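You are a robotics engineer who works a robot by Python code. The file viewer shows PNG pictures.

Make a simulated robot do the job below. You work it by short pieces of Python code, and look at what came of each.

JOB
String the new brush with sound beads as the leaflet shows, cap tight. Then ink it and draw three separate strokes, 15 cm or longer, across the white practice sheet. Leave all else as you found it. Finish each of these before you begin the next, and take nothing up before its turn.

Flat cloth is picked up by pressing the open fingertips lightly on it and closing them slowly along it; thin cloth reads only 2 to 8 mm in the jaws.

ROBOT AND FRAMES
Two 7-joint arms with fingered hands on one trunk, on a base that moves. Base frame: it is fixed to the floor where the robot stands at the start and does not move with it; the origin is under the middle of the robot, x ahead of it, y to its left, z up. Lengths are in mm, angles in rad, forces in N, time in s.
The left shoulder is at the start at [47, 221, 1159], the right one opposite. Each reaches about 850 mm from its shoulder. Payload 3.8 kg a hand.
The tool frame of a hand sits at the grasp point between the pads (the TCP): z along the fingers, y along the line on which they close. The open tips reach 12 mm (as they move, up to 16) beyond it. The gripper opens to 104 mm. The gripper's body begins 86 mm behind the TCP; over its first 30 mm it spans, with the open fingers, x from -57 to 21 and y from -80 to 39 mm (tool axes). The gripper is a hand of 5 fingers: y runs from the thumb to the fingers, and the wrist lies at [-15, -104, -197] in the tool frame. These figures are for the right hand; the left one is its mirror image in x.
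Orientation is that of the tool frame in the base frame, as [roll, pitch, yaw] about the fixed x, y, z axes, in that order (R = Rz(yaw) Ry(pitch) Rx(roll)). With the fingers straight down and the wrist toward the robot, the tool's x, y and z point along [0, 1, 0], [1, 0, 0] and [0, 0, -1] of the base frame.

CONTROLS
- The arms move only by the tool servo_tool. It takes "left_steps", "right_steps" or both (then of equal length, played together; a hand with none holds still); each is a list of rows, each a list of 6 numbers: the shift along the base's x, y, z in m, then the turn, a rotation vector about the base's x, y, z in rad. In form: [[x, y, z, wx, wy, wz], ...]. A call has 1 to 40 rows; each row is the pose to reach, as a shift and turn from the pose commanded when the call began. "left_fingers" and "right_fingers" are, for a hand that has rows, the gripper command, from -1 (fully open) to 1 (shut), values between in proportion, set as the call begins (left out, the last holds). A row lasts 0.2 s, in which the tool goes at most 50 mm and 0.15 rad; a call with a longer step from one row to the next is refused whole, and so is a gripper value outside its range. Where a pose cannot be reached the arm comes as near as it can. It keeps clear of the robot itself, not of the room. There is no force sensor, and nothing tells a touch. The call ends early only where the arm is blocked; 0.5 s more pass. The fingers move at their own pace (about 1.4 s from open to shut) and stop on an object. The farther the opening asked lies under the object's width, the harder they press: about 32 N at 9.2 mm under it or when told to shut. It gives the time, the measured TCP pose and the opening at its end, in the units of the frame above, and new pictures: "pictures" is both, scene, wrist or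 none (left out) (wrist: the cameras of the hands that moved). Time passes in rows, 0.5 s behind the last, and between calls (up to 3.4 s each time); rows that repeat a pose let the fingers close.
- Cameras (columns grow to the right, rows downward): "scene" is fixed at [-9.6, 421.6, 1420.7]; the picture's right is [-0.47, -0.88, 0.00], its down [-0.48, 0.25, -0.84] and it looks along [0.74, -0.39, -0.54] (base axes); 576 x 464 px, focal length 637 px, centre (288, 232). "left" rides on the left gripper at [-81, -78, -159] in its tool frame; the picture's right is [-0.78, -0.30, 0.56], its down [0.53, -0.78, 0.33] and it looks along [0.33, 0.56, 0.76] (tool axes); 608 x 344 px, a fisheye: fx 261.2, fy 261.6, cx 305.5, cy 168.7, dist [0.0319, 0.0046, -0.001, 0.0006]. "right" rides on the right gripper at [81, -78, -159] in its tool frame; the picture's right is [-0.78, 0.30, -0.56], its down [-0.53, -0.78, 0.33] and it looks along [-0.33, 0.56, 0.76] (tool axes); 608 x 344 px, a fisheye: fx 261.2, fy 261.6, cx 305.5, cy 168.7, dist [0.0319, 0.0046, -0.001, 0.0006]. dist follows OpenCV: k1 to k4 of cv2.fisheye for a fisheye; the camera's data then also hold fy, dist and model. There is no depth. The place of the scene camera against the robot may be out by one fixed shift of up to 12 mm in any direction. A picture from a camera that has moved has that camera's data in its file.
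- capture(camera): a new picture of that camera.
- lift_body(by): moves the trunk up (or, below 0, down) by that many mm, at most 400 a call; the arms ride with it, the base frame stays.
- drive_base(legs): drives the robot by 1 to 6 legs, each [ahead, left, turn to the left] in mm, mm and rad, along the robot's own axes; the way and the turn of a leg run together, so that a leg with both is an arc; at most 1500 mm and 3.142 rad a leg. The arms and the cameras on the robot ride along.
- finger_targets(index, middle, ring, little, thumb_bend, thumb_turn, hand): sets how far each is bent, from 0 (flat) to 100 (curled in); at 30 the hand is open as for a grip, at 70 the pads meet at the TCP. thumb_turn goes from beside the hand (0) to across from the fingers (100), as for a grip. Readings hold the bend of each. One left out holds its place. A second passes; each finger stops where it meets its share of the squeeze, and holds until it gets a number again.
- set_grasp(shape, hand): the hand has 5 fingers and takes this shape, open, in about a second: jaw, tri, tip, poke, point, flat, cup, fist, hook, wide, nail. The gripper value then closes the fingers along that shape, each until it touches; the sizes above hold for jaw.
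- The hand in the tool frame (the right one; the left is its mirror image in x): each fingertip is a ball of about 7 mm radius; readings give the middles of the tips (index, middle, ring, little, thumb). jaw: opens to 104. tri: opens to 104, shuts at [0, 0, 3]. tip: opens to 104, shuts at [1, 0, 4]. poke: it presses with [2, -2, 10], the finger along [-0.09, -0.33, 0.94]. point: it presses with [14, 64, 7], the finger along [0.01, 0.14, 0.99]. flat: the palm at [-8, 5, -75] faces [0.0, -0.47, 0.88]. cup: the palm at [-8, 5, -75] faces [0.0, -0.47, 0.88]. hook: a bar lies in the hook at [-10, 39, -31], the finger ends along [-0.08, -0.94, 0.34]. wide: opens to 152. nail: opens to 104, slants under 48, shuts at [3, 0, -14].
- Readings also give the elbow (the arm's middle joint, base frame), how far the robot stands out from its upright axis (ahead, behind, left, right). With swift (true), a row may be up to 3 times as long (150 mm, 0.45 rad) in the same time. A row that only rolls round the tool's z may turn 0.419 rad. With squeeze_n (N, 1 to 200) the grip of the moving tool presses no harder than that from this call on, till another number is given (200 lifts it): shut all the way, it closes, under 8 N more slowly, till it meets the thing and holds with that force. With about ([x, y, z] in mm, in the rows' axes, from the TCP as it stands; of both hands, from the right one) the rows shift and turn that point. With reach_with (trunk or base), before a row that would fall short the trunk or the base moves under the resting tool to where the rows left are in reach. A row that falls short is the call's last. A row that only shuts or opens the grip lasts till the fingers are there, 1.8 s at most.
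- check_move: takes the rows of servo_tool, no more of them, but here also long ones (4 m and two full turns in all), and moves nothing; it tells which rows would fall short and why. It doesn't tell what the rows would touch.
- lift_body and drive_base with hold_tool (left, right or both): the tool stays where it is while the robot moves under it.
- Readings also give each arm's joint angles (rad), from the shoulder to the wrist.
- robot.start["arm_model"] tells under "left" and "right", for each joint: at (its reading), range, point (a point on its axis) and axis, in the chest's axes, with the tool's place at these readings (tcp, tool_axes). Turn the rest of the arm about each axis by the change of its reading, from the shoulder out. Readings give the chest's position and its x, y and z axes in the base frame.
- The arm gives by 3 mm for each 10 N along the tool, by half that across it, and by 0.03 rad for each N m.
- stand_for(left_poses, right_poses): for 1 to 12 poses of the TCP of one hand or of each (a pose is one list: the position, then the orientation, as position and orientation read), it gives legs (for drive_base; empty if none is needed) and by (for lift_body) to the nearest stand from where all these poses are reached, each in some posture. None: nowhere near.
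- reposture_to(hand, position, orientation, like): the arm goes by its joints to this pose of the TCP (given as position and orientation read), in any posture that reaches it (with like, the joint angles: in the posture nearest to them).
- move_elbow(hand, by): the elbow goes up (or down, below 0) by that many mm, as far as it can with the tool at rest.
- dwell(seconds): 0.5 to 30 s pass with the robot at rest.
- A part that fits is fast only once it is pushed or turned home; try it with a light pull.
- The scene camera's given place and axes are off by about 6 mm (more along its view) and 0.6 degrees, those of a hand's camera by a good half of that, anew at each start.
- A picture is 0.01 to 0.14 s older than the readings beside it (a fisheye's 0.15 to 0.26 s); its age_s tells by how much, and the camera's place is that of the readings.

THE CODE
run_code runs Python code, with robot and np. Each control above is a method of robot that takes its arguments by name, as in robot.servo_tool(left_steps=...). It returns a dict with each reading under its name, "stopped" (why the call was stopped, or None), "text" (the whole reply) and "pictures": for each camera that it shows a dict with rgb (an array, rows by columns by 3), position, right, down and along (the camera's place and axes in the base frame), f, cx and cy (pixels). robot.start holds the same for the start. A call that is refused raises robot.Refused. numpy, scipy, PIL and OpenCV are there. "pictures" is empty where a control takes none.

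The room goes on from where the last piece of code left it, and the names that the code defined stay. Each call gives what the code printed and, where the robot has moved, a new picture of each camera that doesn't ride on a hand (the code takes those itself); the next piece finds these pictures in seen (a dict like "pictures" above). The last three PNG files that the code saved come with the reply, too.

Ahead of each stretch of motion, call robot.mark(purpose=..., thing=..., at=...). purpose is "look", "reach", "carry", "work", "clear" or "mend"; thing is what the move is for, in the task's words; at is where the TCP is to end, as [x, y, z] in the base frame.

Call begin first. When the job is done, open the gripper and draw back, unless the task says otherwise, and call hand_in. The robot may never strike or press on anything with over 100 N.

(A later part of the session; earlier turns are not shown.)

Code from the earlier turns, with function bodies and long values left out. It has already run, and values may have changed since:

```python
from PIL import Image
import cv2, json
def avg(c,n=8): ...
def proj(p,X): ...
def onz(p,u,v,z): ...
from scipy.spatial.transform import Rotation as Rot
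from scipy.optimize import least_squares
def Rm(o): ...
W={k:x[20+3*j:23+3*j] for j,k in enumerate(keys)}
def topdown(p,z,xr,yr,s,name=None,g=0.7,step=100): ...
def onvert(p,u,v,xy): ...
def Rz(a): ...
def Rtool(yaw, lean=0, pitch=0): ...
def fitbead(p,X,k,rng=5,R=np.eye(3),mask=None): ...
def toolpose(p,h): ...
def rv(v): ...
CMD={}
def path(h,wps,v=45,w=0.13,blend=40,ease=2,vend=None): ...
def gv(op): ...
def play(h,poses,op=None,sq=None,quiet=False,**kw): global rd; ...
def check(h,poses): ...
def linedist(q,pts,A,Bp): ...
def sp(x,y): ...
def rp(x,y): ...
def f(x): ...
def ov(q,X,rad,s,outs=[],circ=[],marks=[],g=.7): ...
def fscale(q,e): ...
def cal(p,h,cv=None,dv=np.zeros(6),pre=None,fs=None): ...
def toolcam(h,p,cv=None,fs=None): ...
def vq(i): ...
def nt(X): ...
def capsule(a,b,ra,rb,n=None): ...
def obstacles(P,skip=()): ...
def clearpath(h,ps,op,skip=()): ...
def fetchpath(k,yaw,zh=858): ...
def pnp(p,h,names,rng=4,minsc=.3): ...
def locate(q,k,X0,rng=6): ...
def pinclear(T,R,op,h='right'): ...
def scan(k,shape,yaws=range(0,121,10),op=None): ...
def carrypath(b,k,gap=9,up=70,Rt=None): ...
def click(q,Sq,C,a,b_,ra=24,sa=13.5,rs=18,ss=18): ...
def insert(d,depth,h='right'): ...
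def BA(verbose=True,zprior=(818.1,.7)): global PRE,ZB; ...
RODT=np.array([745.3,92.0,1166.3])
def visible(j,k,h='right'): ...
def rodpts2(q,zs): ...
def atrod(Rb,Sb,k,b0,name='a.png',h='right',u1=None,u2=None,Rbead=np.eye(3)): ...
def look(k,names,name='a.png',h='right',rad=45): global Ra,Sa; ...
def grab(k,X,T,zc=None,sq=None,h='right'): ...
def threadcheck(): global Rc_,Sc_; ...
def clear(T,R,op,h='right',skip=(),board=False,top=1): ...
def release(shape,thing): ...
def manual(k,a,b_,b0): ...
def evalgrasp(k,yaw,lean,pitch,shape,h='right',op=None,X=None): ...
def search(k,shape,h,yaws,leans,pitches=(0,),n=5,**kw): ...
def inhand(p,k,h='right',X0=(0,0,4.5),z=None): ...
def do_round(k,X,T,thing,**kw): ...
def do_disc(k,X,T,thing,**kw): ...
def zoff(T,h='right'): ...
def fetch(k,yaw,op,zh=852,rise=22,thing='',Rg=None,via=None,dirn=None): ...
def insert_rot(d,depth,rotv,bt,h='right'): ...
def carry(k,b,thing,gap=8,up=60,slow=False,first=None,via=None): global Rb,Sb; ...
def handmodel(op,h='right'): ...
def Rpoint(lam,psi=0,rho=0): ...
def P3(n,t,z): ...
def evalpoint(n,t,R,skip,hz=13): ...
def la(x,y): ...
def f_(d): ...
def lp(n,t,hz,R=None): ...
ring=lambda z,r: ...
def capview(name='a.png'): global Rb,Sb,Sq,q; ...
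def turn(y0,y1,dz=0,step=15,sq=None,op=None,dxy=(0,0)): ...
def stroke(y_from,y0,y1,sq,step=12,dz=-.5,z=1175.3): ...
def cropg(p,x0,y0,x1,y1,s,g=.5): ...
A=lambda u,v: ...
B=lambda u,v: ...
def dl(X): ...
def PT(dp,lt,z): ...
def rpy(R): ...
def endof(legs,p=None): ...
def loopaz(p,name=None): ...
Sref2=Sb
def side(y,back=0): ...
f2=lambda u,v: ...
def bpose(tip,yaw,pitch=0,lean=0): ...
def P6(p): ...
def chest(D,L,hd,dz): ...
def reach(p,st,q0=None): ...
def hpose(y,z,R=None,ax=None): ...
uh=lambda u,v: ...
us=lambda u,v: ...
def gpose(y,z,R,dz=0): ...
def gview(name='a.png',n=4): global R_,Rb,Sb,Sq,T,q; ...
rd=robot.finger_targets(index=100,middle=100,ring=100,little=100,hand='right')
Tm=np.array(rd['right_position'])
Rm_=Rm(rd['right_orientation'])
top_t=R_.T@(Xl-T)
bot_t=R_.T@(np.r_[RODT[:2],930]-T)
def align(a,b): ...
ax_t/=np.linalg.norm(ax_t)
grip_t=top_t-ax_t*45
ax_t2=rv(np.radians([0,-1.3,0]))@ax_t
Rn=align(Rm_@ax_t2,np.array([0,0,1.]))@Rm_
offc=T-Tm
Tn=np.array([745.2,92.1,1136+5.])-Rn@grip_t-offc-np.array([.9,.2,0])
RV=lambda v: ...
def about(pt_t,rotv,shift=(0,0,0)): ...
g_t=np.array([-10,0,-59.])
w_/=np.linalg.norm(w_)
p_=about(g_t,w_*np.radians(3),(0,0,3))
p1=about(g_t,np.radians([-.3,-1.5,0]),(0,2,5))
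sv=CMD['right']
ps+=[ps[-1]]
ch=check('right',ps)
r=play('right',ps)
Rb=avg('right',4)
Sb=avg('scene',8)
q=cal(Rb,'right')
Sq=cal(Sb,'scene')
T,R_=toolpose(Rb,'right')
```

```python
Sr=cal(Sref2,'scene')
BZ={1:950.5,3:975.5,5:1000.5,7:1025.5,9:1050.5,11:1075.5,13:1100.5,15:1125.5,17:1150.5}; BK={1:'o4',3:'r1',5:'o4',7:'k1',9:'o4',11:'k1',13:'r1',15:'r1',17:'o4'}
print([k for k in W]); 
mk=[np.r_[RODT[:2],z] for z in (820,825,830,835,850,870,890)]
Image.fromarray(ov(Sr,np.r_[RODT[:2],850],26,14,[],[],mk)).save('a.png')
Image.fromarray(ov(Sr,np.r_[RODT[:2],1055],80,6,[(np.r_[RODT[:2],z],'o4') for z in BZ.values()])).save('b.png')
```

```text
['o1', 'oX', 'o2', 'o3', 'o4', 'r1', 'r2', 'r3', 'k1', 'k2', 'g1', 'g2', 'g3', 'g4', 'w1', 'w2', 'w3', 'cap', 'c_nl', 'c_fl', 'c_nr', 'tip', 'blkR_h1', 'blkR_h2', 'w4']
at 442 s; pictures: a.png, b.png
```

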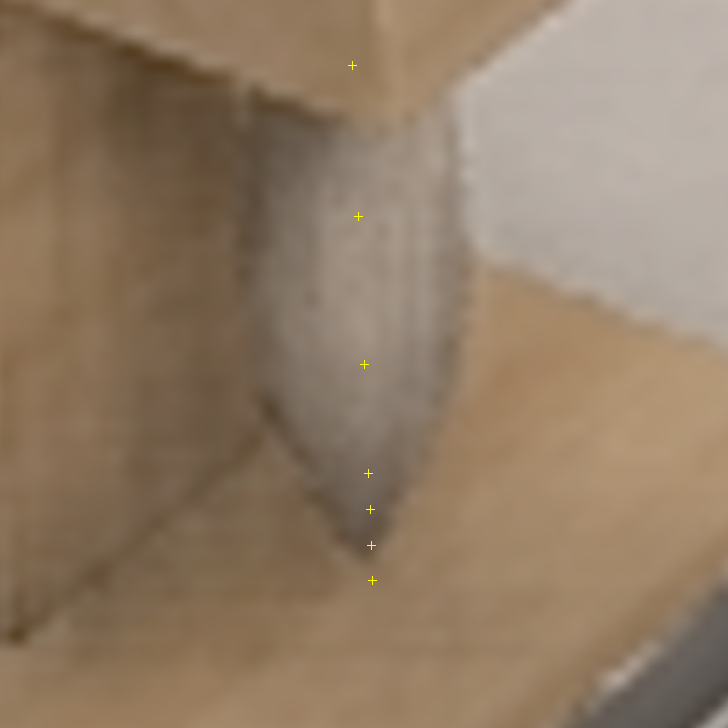

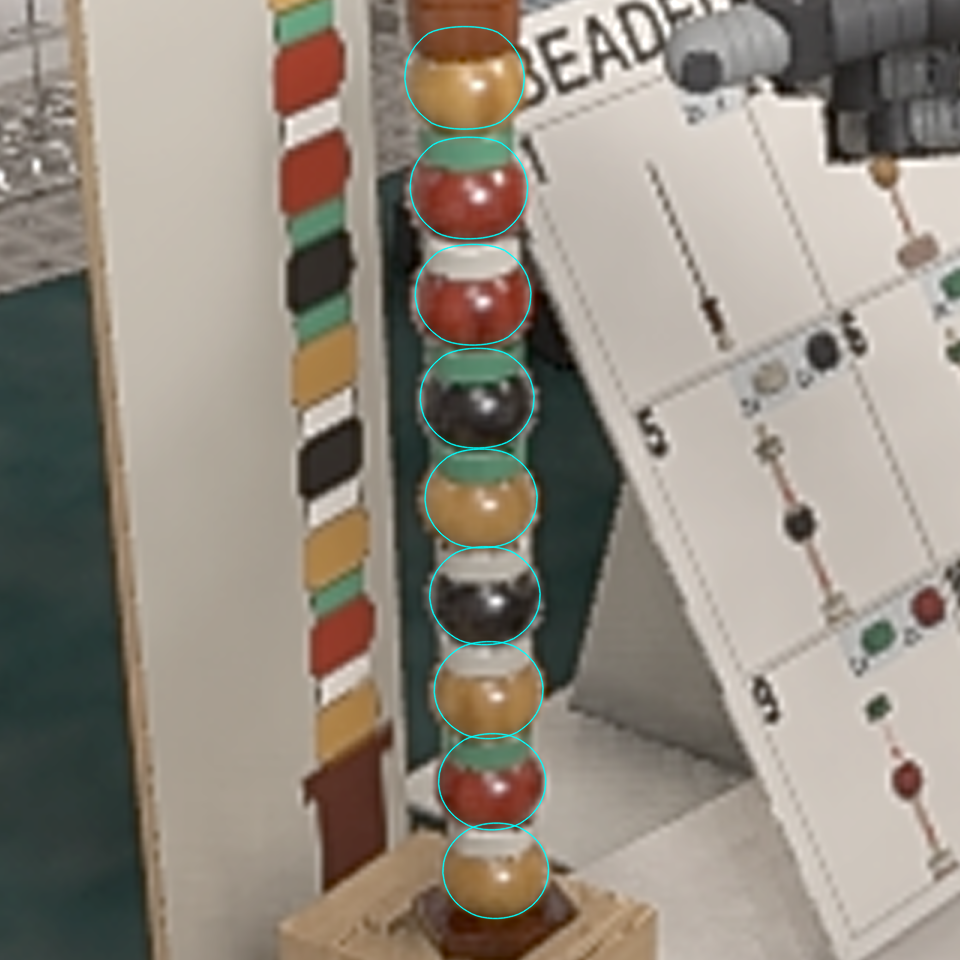

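```python
BIAS={}
for i in(1,3,5,9): 
    X_=np.r_[RODT[:2],BZ[i]]; uv,s=fitbead(Sr,X_,BK[i],2); BIAS[i]=uv-proj(Sr,X_); print(i,BIAS[i],round(s,2))
STIP=822.5; STOP=1181.
def bpt(B,s): return B[0]+B[1]*(s-STOP)   # B=(top point, up axis)
def fitbrush(Sq,q,T,R_,B0,tipuv=None,topuv=None,ids=(1,3,5,9),rng=5,sig=(2,1.5,1.5)):
    Bw=(T+R_@B0[0],R_@B0[1]); obs={}
    for i in ids:
        uv0=proj(Sq,bpt(Bw,BZ[i]))
        if not(12<uv0[1]<450 and 12<uv0[0]<560): continue
        uv,s=fitbead(Sq,bpt(Bw,BZ[i]),BK[i],rng,R=align(np.array([0,0,1.]),Bw[1]))
        if s>.25: obs[i]=uv-BIAS[i]
    def mk(x):
        a=B0[1]+np.array([0,x[3],x[4]]); return (B0[0]+x[:3],a/np.linalg.norm(a))
    def res(x):
        B=mk(x); Bw=(T+x[5:]+R_@B[0],R_@B[1]); r=[x[:3]/sig,x[3:5]/.06,x[5:]/1.2]
        for i,uv in obs.items(): r.append((proj(Sq,bpt(Bw,BZ[i]))-uv)/.35)
        if tipuv is not None: r.append((proj(Sq,bpt(Bw,STIP))-tipuv)/.4)
        if topuv is not None: r.append((proj(q,T+R_@B[0])-topuv)/.8)
        return np.concatenate(r)
    s=least_squares(res,np.zeros(8),loss='soft_l1',f_scale=1.5); B=mk(s.x); C=np.linalg.inv(s.jac.T@s.jac)
    print('top',B[0],'axis',B[1].round(4).tolist(),'sd tilt',np.sqrt(np.diag(C))[3:5]*360,'dT',s.x[5:],'res',s.fun[8:].round(1))
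    return B,T+s.x[5:]
def align(a,b):
    a=a/np.linalg.norm(a); b=b/np.linalg.norm(b); c=np.cross(a,b); s=np.linalg.norm(c); return np.eye(3) if s<1e-9 else RV(c/s*np.arctan2(s,a@b))
tipuv=proj(Sq,np.r_[RODT[:2],950])+(np.array([435,316])-384)/12
topuv=np.array([622,334])/2-.25
Bw0=np.array([751,87,1329.]); a0=R_.T@(Bw0-onvert(Sq,*tipuv,RODT[:2]+[-10,-2])); B0=(np.array([32,-2,-52.]),a0/np.linalg.norm(a0)); print(B0)
BT,Tt=fitbrush(Sq,q,T,R_,B0,tipuv,topuv)
Bw=(Tt+R_@BT[0],R_@BT[1]); print('world top',Bw[0],'tip',bpt(Bw,STIP),'axis',Bw[1].round(3).tolist(),'tip in tool',bpt(BT,STIP))
Image.fromarray(ov(Sq,np.r_[RODT[:2],1090],110,4.5,[(bpt(Bw,z),'o4') for z in BZ.values()],[],[bpt(Bw,STIP),bpt(Bw,942)])).save('b.png')
```

```text
1 [-0.18  3.7 ] 0.64
3 [-0.64 -0.04] 0.41
5 [-1.08  1.91] 0.54
9 [-1.01  2.84] 0.53
(array([ 32.,  -2., -52.]), array([0.97, 0.03, 0.25]))
top [ 33.24   1.91 -53.82] axis [0.9635, 0.0679, 0.259] sd tilt [2.17 1.75] dT [ 0.11 -0.38  1.75] res [-0.6  2.6  0.5 -6.1 -0.7  0.1  0.4  0.7  0.4 -0.3 -0.5  0.2]
world top [ 743.78   86.46 1333.3 ] tip [716.08  97.49 976.04] axis [0.077, -0.031, 0.997] tip in tool [-312.17  -22.44 -146.68]
at 442 s; pictures: b.png
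```

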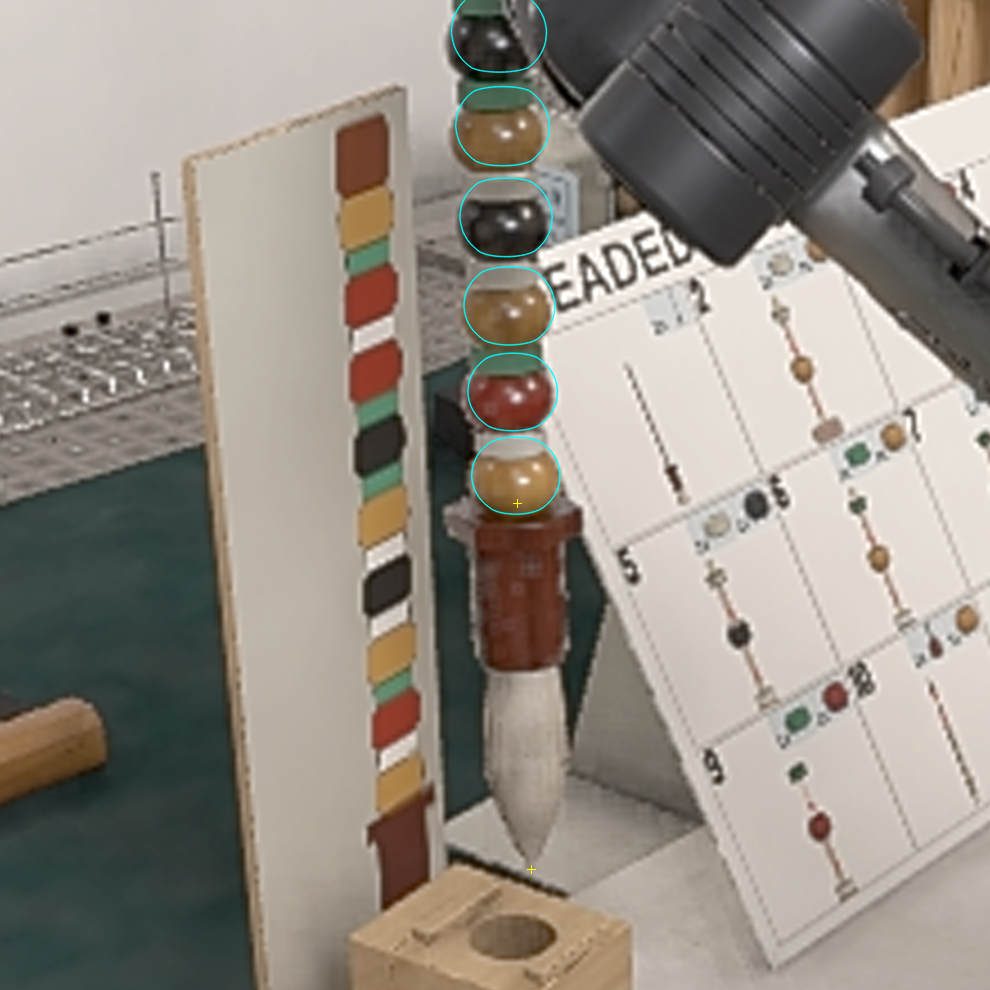

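```python
def hl(p,uv,rad=5):
    im=p['rgb'].astype(float).min(2); x0,y0=int(round(uv[0])),int(round(uv[1])); P=im[y0-rad:y0+rad+1,x0-rad:x0+rad+1]
    G=cv2.GaussianBlur(P,(0,0),.8)-cv2.GaussianBlur(P,(0,0),2.2); yy,xx=np.mgrid[-rad:rad+1,-rad:rad+1]; G=G-.25*(xx**2+yy**2)
    j,i=np.unravel_index(G.argmax(),G.shape); cy,cx=y0-rad+j,x0-rad+i; Q=im[cy-1:cy+2,cx-1:cx+2]; Q=np.clip(Q-np.percentile(im[cy-2:cy+3,cx-2:cx+3],50),0,None); yy,xx=np.mgrid[-1:2,-1:2]
    return np.array([cx+(Q*xx).sum()/Q.sum(),cy+(Q*yy).sum()/Q.sum()])
HO=[]
for i,z in BZ.items():
    c=proj(Sr,np.r_[RODT[:2],z]); h_=hl(Sr,c+[1.8,1.],3); HO.append((z,*(h_-c))); print(i,(h_-c).round(2))
HO=np.array(HO); pfx=np.polyfit(HO[:,0],HO[:,1],1); pfy=np.polyfit(HO[:,0],HO[:,2],1)
hoff=lambda z:np.array([np.polyval(pfx,z),np.polyval(pfy,z)])
def fitbrush(Sq,q,T,R_,B0,tipuv=None,topuv=None,ids=(1,3,5,7,9,11),rng=3,sig=(2,1.5,1.5),shift=(0,0)):
    Bw=(T+R_@B0[0],R_@B0[1]); obs={}
    for i in ids:
        X_=bpt(Bw,BZ[i]); uv0=proj(Sq,X_)+shift
        if not(9<uv0[1]<450 and 12<uv0[0]<560): continue
        obs[i]=hl(Sq,uv0+hoff(X_[2]),rng)-hoff(X_[2])
    def mk(x):
        a=B0[1]+np.array([0,x[3],x[4]]); return (B0[0]+x[:3],a/np.linalg.norm(a))
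    def res(x):
        B=mk(x); Bw=(T+x[5:]+R_@B[0],R_@B[1]); r=[x[:3]/sig,x[3:5]/.06,x[5:]/1.2]
        for i,uv in obs.items(): r.append((proj(Sq,bpt(Bw,BZ[i]))-uv)/.3)
        if tipuv is not None: r.append((proj(Sq,bpt(Bw,STIP))-tipuv)/.4)
        if topuv is not None: r.append((proj(q,T+R_@B[0])-topuv)/.8)
        return np.concatenate(r)
    s=least_squares(res,np.zeros(8),loss='soft_l1',f_scale=1.5); B=mk(s.x); C=np.linalg.inv(s.jac.T@s.jac)
    print('top',B[0],'axis',B[1].round(4).tolist(),'sd tilt',np.sqrt(np.diag(C))[3:5]*360,'dT',s.x[5:],'res',s.fun[8:].round(1))
    return B,T+s.x[5:]
BT,Tt=fitbrush(Sq,q,T,R_,(np.array([32,0,-52.5]),BT[1]),tipuv,topuv)
Bw=(Tt+R_@BT[0],R_@BT[1]); print('world top',Bw[0],'tip',bpt(Bw,STIP),'axis',Bw[1].round(3).tolist(),'tip in tool',bpt(BT,STIP))
Image.fromarray(ov(Sq,np.r_[RODT[:2],1090],110,4.5,[(bpt(Bw,z),'o4') for z in BZ.values()],[],[bpt(Bw,STIP),bpt(Bw,942)])).save('b.png')
```

```text
1 [1.2  0.88]
3 [0.96 0.82]
5 [1.31 1.05]
7 [1.85 0.99]
9 [1.15 0.97]
11 [1.53 0.99]
13 [1.43 1.12]
15 [1.69 1.19]
17 [1.84 1.17]
top [ 32.48   2.96 -52.32] axis [0.9627, 0.0612, 0.2634] sd tilt [2.22 1.65] dT [0.94 0.99 0.89] res [-2.7  0.5  0.3  0.9 -0.2  0.5 -0.2  0.4  0.4 -0.2  0.8 -1.4  0.7 -1.  -0.4  0.4]
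world top [ 746.54   87.9  1332.03] tip [718.9   96.05 974.69] axis [0.077, -0.023, 0.997] tip in tool [-312.66  -18.99 -146.76]
at 442 s; pictures: b.png
```

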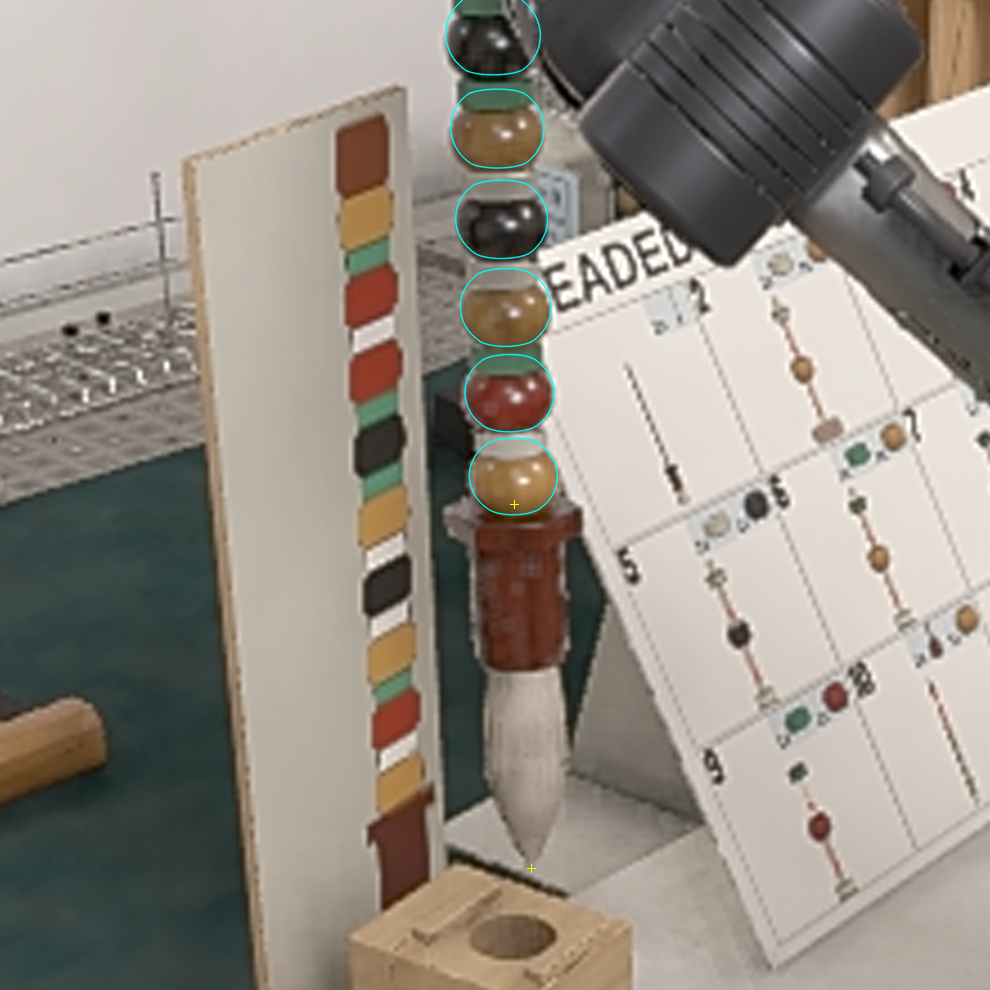

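```python
WR=np.array([-15,-104,-197.])
def frame_t():
    a=BT[1]; f=BT[0]-WR; f=f-a*(f@a); f/=np.linalg.norm(f); return np.stack([f,np.cross(a,f),a],1)
def bp(tip,az,tilt=0,side=0):
    """az: direction wrist->brush (deg); tilt>0: tip goes forward along az; side>0: top leans left"""
    Rw=Rz(np.radians(az))@RV([-np.radians(side),0,0])@RV([0,-np.radians(tilt),0]); R=Rw@frame_t().T
    return (np.array(tip,float)-R@bpt(BT,STIP),R)
f_=R_@frame_t()[:,0]; print('az now',np.degrees(np.arctan2(f_[1],f_[0])))
for tilt in(0,6,12,18):
    p_=bp(PT(750,-745,820),35,tilt); print(tilt,'wrist',dl(p_[0]+p_[1]@WR).round())
    for lp in(None,[[*map(float,PT(330,-330,1150)),*rpy(Rtool(30))]]):
        r=robot.stand_for(right_poses=[P6(p_)],**({} if lp is None else dict(left_poses=lp))); lg=r.get('legs'); e=endof(lg) if lg is not None else None
        print('   ',r['text'].replace('\n',' | ')[:200], None if e is None else (dl(e[:2]).round(),round(np.degrees(e[2]),1)))
topdown(q,805,(900,1900),(-1200,100),.9,'a.png',g=.6)
Image.fromarray(cropg(Rb,370,0,570,150,6,.55)).save('b.png')
```

```text
az now -3.8064372379702163
0 wrist [ 596. -797. 1088.]
    legs: [[150.0, -750.0, 0.0], [0.0, 0.0, 1.571]] | by: 0.0 (array([-203., -759.]), np.float64(105.8))
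    legs: None | by: None None
6 wrist [ 570. -806. 1070.]
    legs: [[150.0, -750.0, 0.0], [0.0, 0.0, 1.571]] | by: 0.0 (array([-203., -759.]), np.float64(105.8))
    legs: None | by: None None
12 wrist [ 546. -814. 1048.]
    legs: [[150.0, -825.0, 0.0], [0.0, 0.0, 1.571]] | by: -100.0 (array([-204., -834.]), np.float64(105.8))
    legs: None | by: None None
18 wrist [ 525. -821. 1025.]
    legs: [[150.0, -825.0, 0.0], [0.0, 0.0, 1.571]] | by: -100.0 (array([-204., -834.]), np.float64(105.8))
    legs: None | by: None None
at 442 s; pictures: scene, a.png, b.png
```

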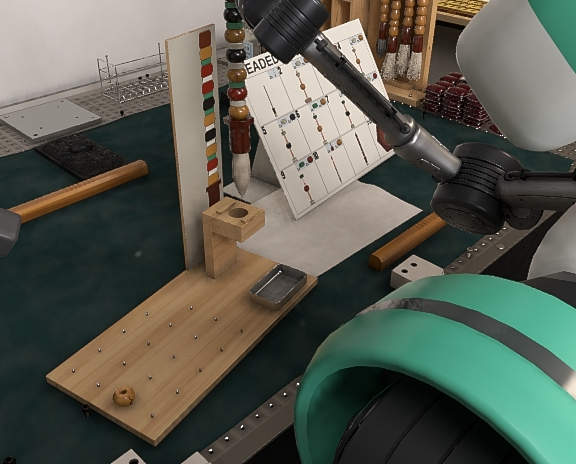

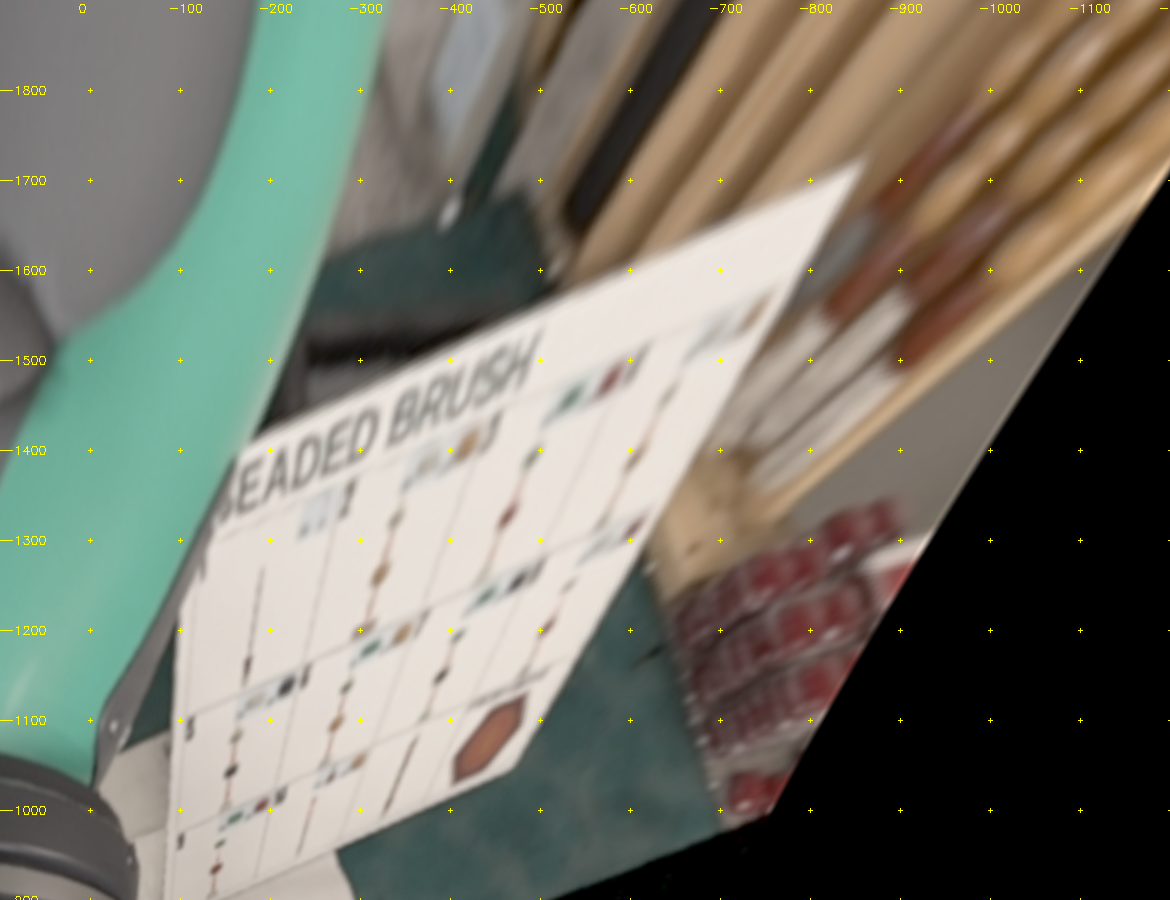

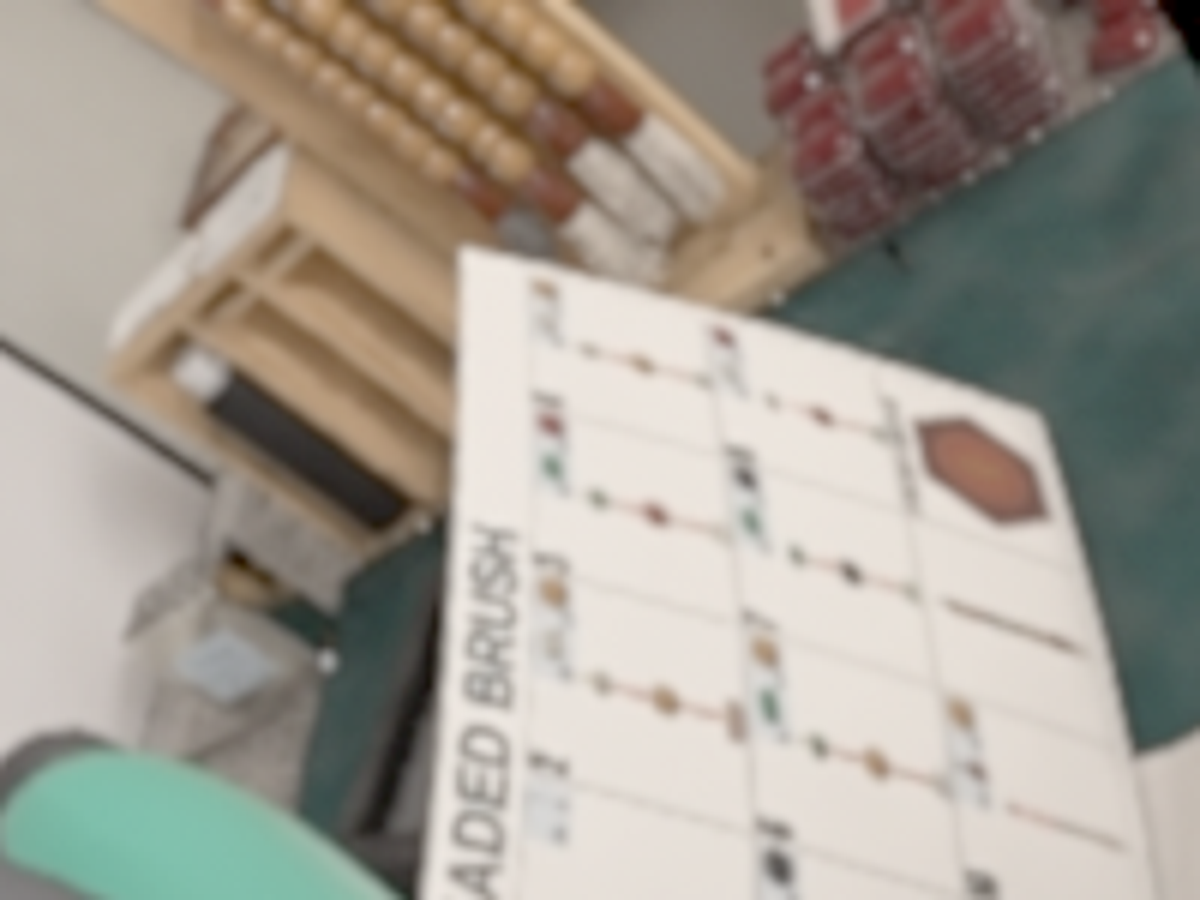

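```python
def rebase(r=None):
    global rd
    if r is not None: rd=r
    for h in('left','right'): CMD[h]=[np.array(rd[h+'_position'],float),Rm(rd[h+'_orientation'])]
def legto(D,L,hd):
    x,y,h=rd['robot x, y, heading']; P=PT(-D,L,0)[:2]; d=Rz(-h)[:2,:2]@(P-[x,y]); t=np.radians(hd)-h
    A=np.array([[np.sin(t),-(1-np.cos(t))],[1-np.cos(t),np.sin(t)]])/t if abs(t)>1e-4 else np.eye(2); a=np.linalg.solve(A,d); return [float(a[0]),float(a[1]),float(t)]
HOME=list(rd['robot x, y, heading']); PICK=(np.array(rd['right_position']),Rm(rd['right_orientation']),list(rd['right_joint angles']))
robot.mark(purpose='carry',thing='brush',at=[*map(float,PT(-100,-260,1390))])
r=robot.lift_body(by=80); rebase(r); print(r['stopped'],r['right_position'],r['chest position'],r['chest axes'],r['right_fingertips'])
lg=legto(222,-850,104); print(lg,dl(endof([lg])[:2]))
assert r['stopped'] is None
r=robot.drive_base(legs=[lg]); rebase(r); print(r['text']); print(dl(r['robot x, y, heading'][:2]),dl(r['right_position']))
Rb=avg('right',4); Lb=avg('left',4)
Image.fromarray(cropg(Rb,0,0,608,344,2,.7)).save('a.png'); Image.fromarray(cropg(Lb,0,0,608,344,2,.7)).save('b.png')
```

```text
None [792.1, 121.6, 1385.1] [122.1, 29.0, 1240.6] [[0.9616, 0.2685, -0.0576], [-0.2689, 0.9632, -0.0002], [0.0555, 0.0157, 0.9983]] [[4.6, -11.3, -46.1], [-8.8, -10.5, -54.3], [-24.2, -13.9, -59.7], [-36.5, -13.9, -55.4], [40.4, 54.7, -45.6]]
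[-542.9115570174297, -769.5029771513953, 1.5401424220741027] [-222. -850.]
clock: 472.1
left_position: [-0.6, -438.7, 1120.7]
left_orientation: [3.14, -0.004, -2.967]
left_opening: 104.9
left_shape: fingers
left_bend: [29.0, 100.0, 100.0, 100.0, 30.0, 95.0]
left_fingertips: [[-14.4, 59.5, 4.0], [8.5, -6.8, -58.2], [25.1, -10.2, -61.8], [37.7, -10.1, -67.6], [-4.4, -60.0, 1.0]]
left_joint angles: [0.215, 1.072, 0.37, 2.108, 1.143, -1.641, 0.258]
left_elbow: [-10.9, -801.1, 1114.1]
right_position: [408.1, -100.9, 1386.8]
right_orientation: [-0.003, -1.354, -0.995]
right_opening: 58.4
right_shape: fingers
right_bend: [93.0, 98.0, 98.0, 93.0, 81.0, 11.0]
right_fingertips: [[4.6, -11.3, -46.1], [-9.6, -11.1, -53.8], [-24.2, -13.9, -59.7], [-36.5, -13.9, -55.4], [40.4, 54.7, -45.6]]
right_joint angles: [0.887, -0.319, -0.229, 1.679, -0.888, -0.951, 2.126]
right_elbow: [536.8, -492.6, 1075.9]
trunk travel left (down, up): [-312.0, 145.0]
robot x, y, heading: [475.7, -763.2, 1.804]
stands out: [652.0, 345.0, 556.0, 312.0]
chest position: [477.8, -775.1, 1241.0]
chest axes: [[-0.2329, 0.9708, -0.0569], [-0.9724, -0.2333, 0.0003], [-0.013, 0.0554, 0.9984]]
cut short: leg 1
[-244.63 -866.04] [-123.62 -211.38 1386.8 ]
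at 472 s; pictures: scene, a.png, b.png
```

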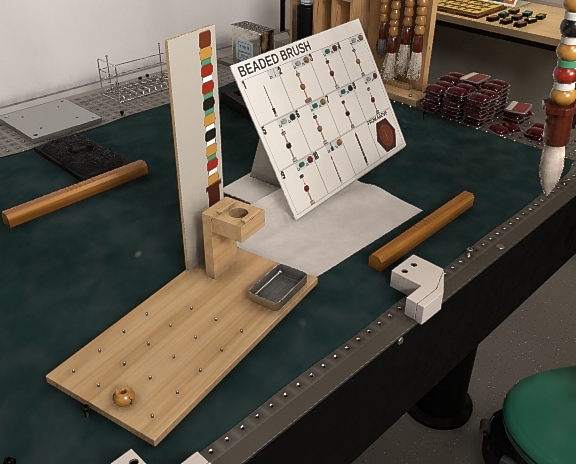

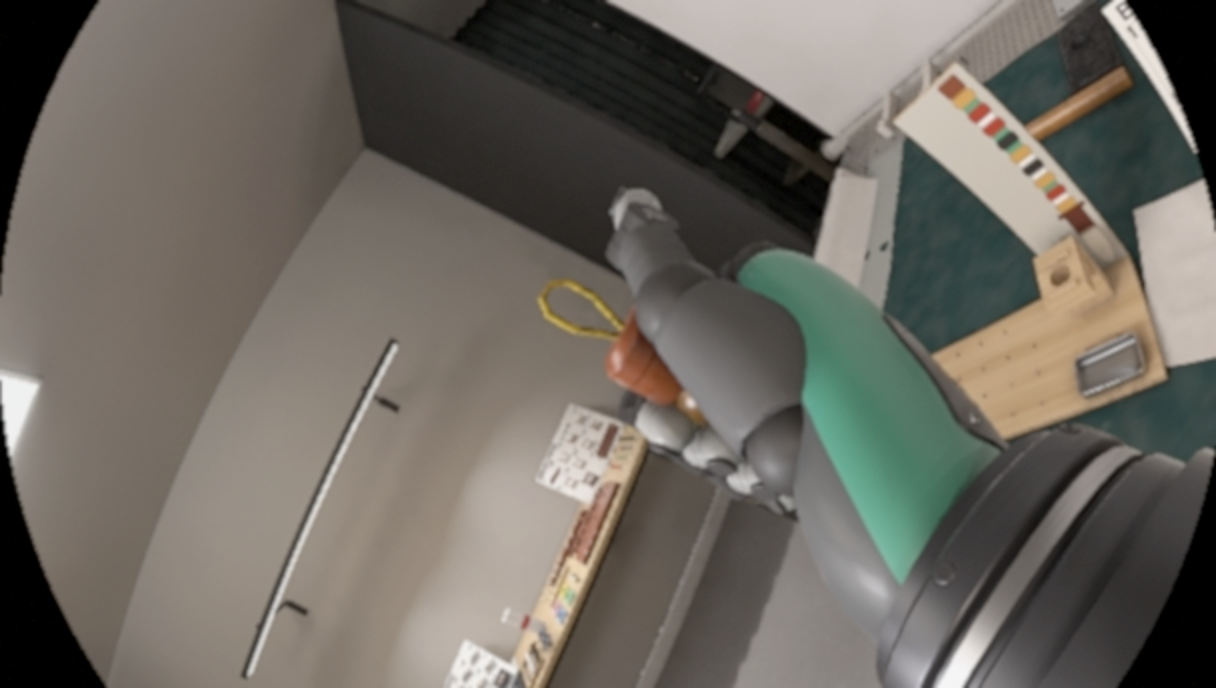

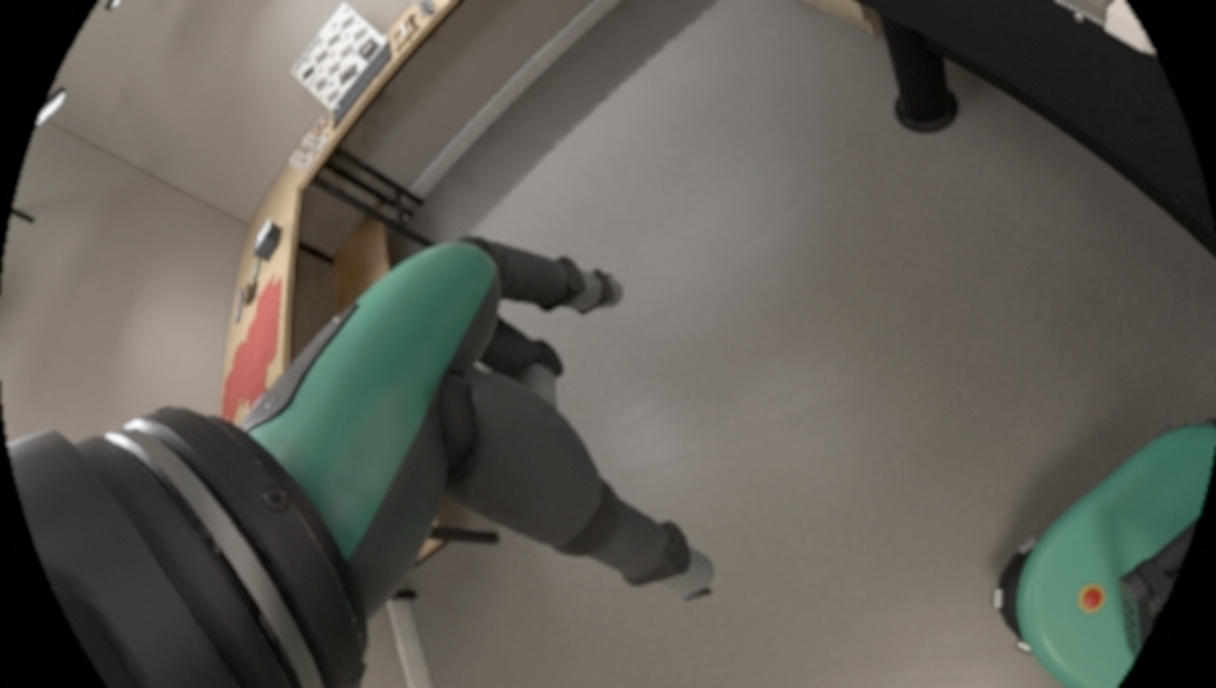

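```python
print(r['stopped'],[k for k in r if k not in('pictures',)][-8:],r.get('cut short'))
Sb=avg('scene',8); Sq=cal(Sb,'scene'); q=cal(Rb,'right'); T,R_=toolpose(Rb,'right')
print('leg',dl(onz(Sq,441,405,0)),'r',np.linalg.norm(onz(Sq,473,405,0)-onz(Sq,441,405,0)),'base corner',dl(onz(Sq,483,440,120)),dl(onz(Sq,503,410,330)))
Bw=(T+R_@BT[0],R_@BT[1]); print(T-CMD['right'][0],dl(bpt(Bw,STIP)))
Image.fromarray(ov(Sq,bpt(Bw,930),110,4.5,[(bpt(Bw,z),'o4') for z in BZ.values()],[],[bpt(Bw,STIP),bpt(Bw,942)])).save('b.png')
```

```text
None ['right_joint angles', 'right_elbow', 'trunk travel left (down, up)', 'robot x, y, heading', 'stands out', 'chest position', 'chest axes', 'cut short'] leg 1
leg [ 219.62 -829.85    0.  ] r 93.59190625008048 base corner [  30.06 -705.17  120.  ] [ -22.94 -631.59  330.  ]
[0.45 0.22 2.15] [-119.23 -288.49 1051.79]
at 472 s; pictures: b.png
```

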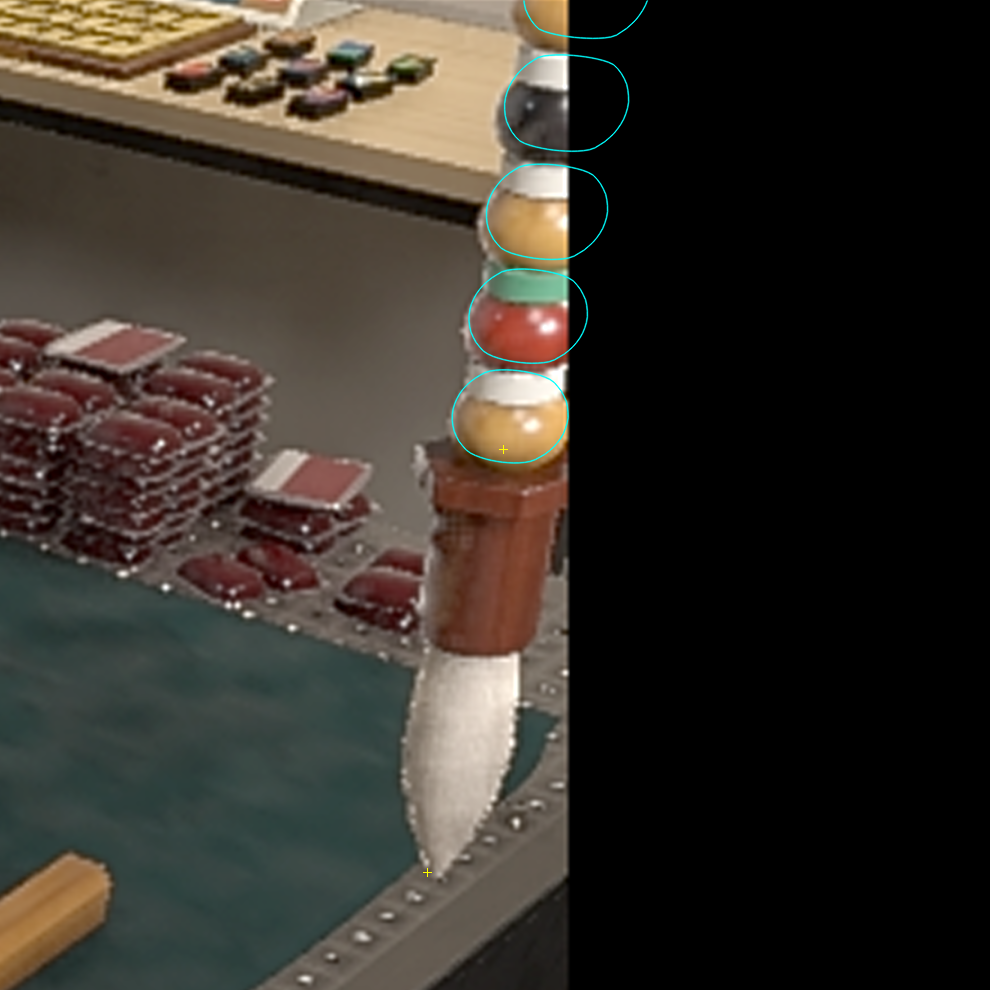

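```python
def bpt_w(p,s): return p[0]+p[1]@bpt(BT,s)
def tb(dp,lt,z,a,tilt=0,side=0): return bp(PT(dp,lt,z),a+16.3,tilt,side)
EA=[np.array([326,-321,805.]),np.array([372,-727,805.]),np.array([472,-298,1068.]),np.array([512,-694,1071.])]
EP=np.array([(1-u)*(1-v)*EA[0]+u*(1-v)*EA[1]+(1-u)*v*EA[2]+u*v*EA[3] for u in np.linspace(0,1,40) for v in np.linspace(0,1,28)]+[(1-u)*EA[2]+u*EA[3]+[v*70,v*10,-v*263] for u in np.linspace(0,1,40) for v in np.linspace(0,1,26)])
def bclear(p):
    Bp=np.array([dl(bpt_w(p,s)) for s in np.arange(822,1200,12.)]); d1=np.linalg.norm(Bp[:,None]-EP[None],axis=2).min()-20
    Hp=np.array([dl(p[0]+p[1]@v) for v in [WR,WR*.75+[0,0,-10],WR*.5+[0,0,-25],np.array([-15,10,-55.]),np.array([81,-78,-159.])]]); d2=(np.linalg.norm(Hp[:,None]-EP[None],axis=2).min(1)-[70,55,45,45,30]).min()
    return int(d1),int(d2),int(-Hp[:,1].min())
cp_,cR_n=np.array(rd['chest position']),np.array(rd['chest axes']).T
SH=dl(cp_+cR_n@[40,-221,0]); print('shoulder',SH)
wps=[tb(130,-370,1040,72),tb(330,-590,990,72),tb(400,-775,950,55),tb(470,-805,935,42)]
ps=path('right',wps,v=42,blend=[90,90,40]); ps+=[ps[-1]]
for p_ in ps: w_=dl(p_[0]+p_[1]@WR); print(dl(bpt_w(p_,STIP)).round(),w_.round(),int(np.linalg.norm(w_-SH)),bclear(p_))
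B_=tb(745,-745,822,20,14); print(dl(B_[0]+B_[1]@WR),bclear(B_))
print(check('right',ps+[tb(620,-790,900,28,8),tb(735,-748,870,20,14),B_]))
```

```text
shoulder [ -23.26 -848.99 1238.66]
[-107. -294. 1049.] [-156. -428. 1329.] 450 (477, 586, 427)
[ -81. -303. 1048.] [-130. -439. 1326.] 432 (453, 564, 438)
[ -41. -315. 1047.] [ -91. -455. 1323.] 408 (417, 530, 454)
[  -1. -328. 1045.] [ -51. -471. 1319.] 387 (382, 498, 471)
[  38. -341. 1043.] [ -12. -487. 1316.] 369 (347, 466, 487)
[  77. -355. 1041.] [  27. -505. 1312.] 355 (314, 437, 504)
[ 113. -373. 1038.] [  63. -526. 1308.] 341 (283, 409, 525)
[ 146. -396. 1034.] [  96. -549. 1302.] 328 (254, 383, 549)
[ 176. -421. 1028.] [ 126. -576. 1296.] 316 (228, 359, 576)
[ 203. -450. 1022.] [ 153. -605. 1290.] 305 (204, 337, 604)
[ 230. -480. 1015.] [ 179. -634. 1283.] 298 (180, 316, 634)
[ 256. -509. 1008.] [ 206. -663. 1277.] 297 (157, 295, 663)
[ 282. -538. 1002.] [ 232. -693. 1270.] 300 (133, 272, 692)
[ 306. -569.  995.] [ 254. -723. 1263.] 305 (112, 252, 723)
[ 328. -602.  988.] [ 271. -755. 1256.] 309 (93, 239, 754)
[ 346. -637.  980.] [ 284. -787. 1248.] 313 (77, 224, 786)
[ 361. -672.  972.] [ 291. -819. 1240.] 315 (63, 210, 819)
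[ 375. -709.  965.] [ 296. -851. 1233.] 319 (51, 198, 850)
[ 389. -744.  957.] [ 302. -882. 1225.] 327 (44, 187, 882)
[ 409. -775.  949.] [ 312. -905. 1217.] 340 (51, 178, 905)
[ 439. -792.  942.] [ 330. -912. 1210.] 359 (61, 167, 912)
[ 460. -801.  937.] [ 342. -914. 1205.] 372 (71, 163, 913)
[ 470. -805.  935.] [ 349. -914. 1203.] 379 (78, 161, 913)
[ 470. -805.  935.] [ 349. -914. 1203.] 379 (78, 161, 913)
[ 535.74 -821.17 1042.81] (153, 59, 830)
every row is in reach
right fingertips at the last pose, as now bent (base frame): [[1319.0, -402.0, 1147.0], [1322.0, -404.0, 1130.0], [1323.0, -402.0, 1115.0], [1328.0, -394.0, 1105.0], [1369.0, -432.0, 1191.0]]
at 472 s; pictures: scene
```

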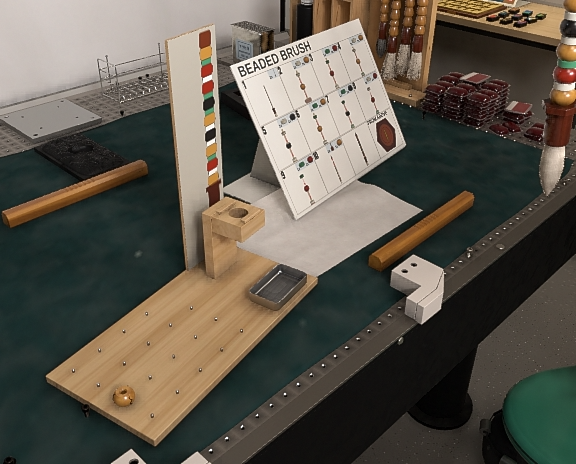

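```python
robot.mark(purpose='carry',thing='brush',at=[*map(float,B_[0])])
r=play('right',ps); print(dl(r['right_elbow']),r['right_joint angles'],r['right_fingertips'])
RA=avg('right',10); SA=avg('scene',6); qA=cal(RA,'right')
Image.fromarray(cropg(RA,0,0,608,344,2,.65)).save('a.png'); topdown(qA,838,(1250,1600),(-560,-120),2.4,'b.png',g=.5,step=50)
```

```text
t=477.2 rows=24 pos=[1135.  -447.5 1274.6] err=[-0.45 -1.83 -1.23] rot=[ 2.83 -1.27 -0.07] open=53.9 tips=[5.5, -5.2, -58.6],[40.3, 53.1, -44.1] stopped=None
[  96.06 -966.91  995.7 ] [-0.374, 0.333, 1.656, 2.032, 1.412, -0.649, 1.079] [[5.5, -5.2, -58.6], [-9.1, -6.6, -57.1], [-25.1, -8.8, -62.3], [-36.5, -13.9, -55.4], [40.3, 53.1, -44.1]]
at 477 s; pictures: scene, a.png, b.png
```

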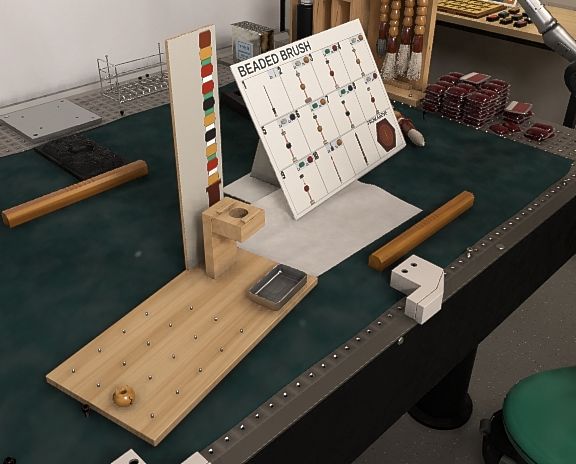

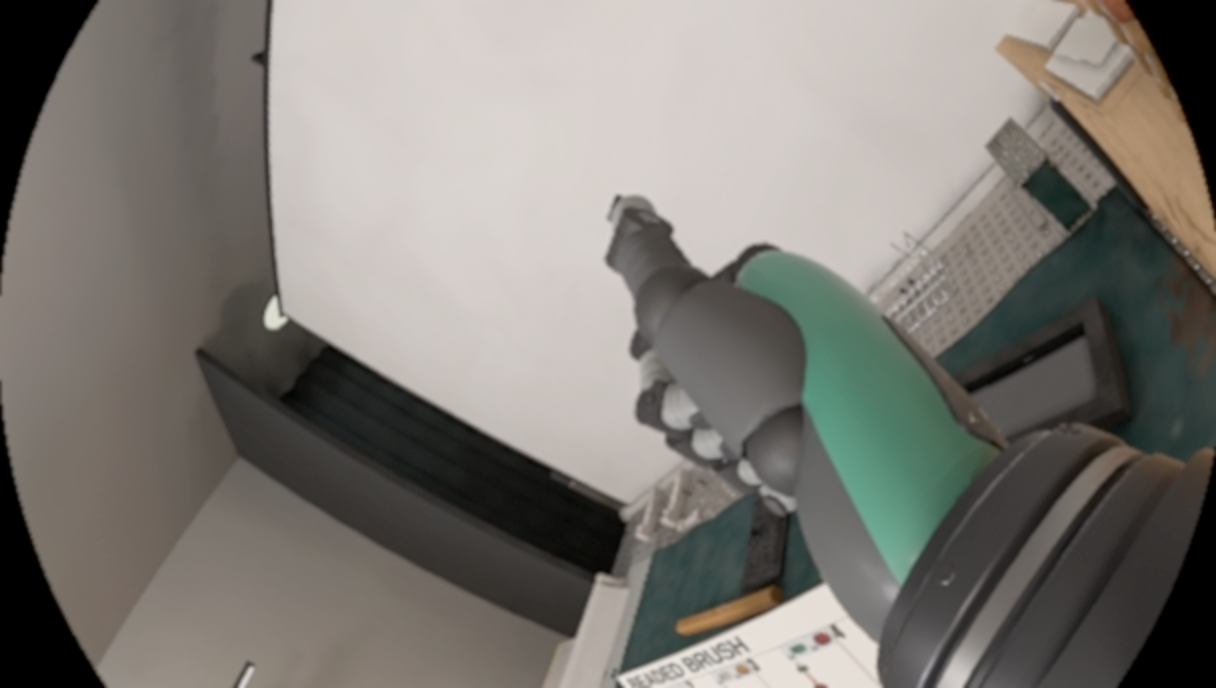

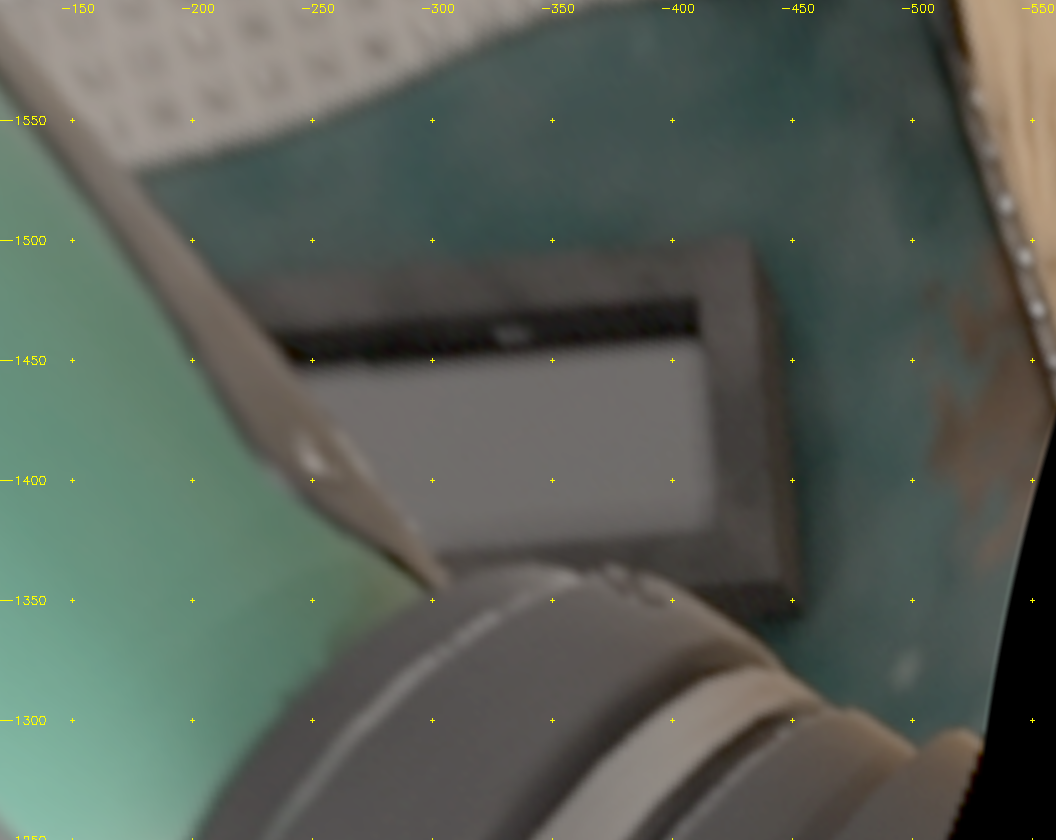

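```python
SA=avg('scene',12); Sq=cal(SA,'scene')
Image.fromarray(cropg(SA,340,60,480,180,8,.7)).save('a.png')
dif=np.abs(SA['rgb'].astype(float)-Sb['rgb'].astype(float)*SA['rgb'].mean()/Sb['rgb'].mean()).max(2); Image.fromarray(np.clip(dif*4,0,255).astype(np.uint8)).resize((1152,928)).save('b.png')
print('hair tip',dl(onz(Sq,424,145,815)),'ferrule end',dl(onz(Sq,409,128,820)),'flange',dl(onz(Sq,397,116,825)))
print(rd['text'])
```

```text
hair tip [ 340.93 -743.9   815.  ] ferrule end [ 414.91 -787.11  820.  ] flange [ 472.13 -815.21  825.  ]
clock: 477.2
left_position: [-0.7, -438.9, 1120.7]
left_orientation: [3.14, -0.004, -2.967]
left_opening: 104.9
left_shape: fingers
left_bend: [29.0, 100.0, 100.0, 100.0, 30.0, 95.0]
left_fingertips: [[-14.4, 59.5, 4.0], [8.5, -6.8, -58.2], [24.8, -9.6, -63.2], [36.9, -9.3, -67.0], [-4.4, -60.0, 1.0]]
left_joint angles: [0.215, 1.072, 0.37, 2.108, 1.143, -1.641, 0.258]
left_elbow: [-10.9, -801.1, 1114.1]
right_position: [1135.0, -447.5, 1274.6]
right_orientation: [0.232, -1.294, -1.673]
right_opening: 53.9
right_shape: fingers
right_bend: [100.0, 100.0, 100.0, 94.0, 81.0, 13.0]
right_fingertips: [[5.5, -5.2, -58.6], [-9.1, -6.6, -57.1], [-25.1, -8.8, -62.3], [-36.5, -13.9, -55.4], [40.3, 53.1, -44.1]]
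right_joint angles: [-0.374, 0.333, 1.656, 2.032, 1.412, -0.649, 1.079]
right_elbow: [831.0, -764.4, 995.7]
right joints allow a turn about the tool's z of: [2.793, -3.316]
trunk travel left (down, up): [-312.0, 145.0]
robot x, y, heading: [475.6, -763.2, 1.804]
stands out: [495.0, 345.0, 557.0, 771.0]
chest position: [477.6, -775.4, 1240.7]
chest axes: [[-0.2328, 0.9709, -0.0568], [-0.9724, -0.2331, 0.0], [-0.0132, 0.0552, 0.9984]]
at 477 s; pictures: a.png, b.png
```

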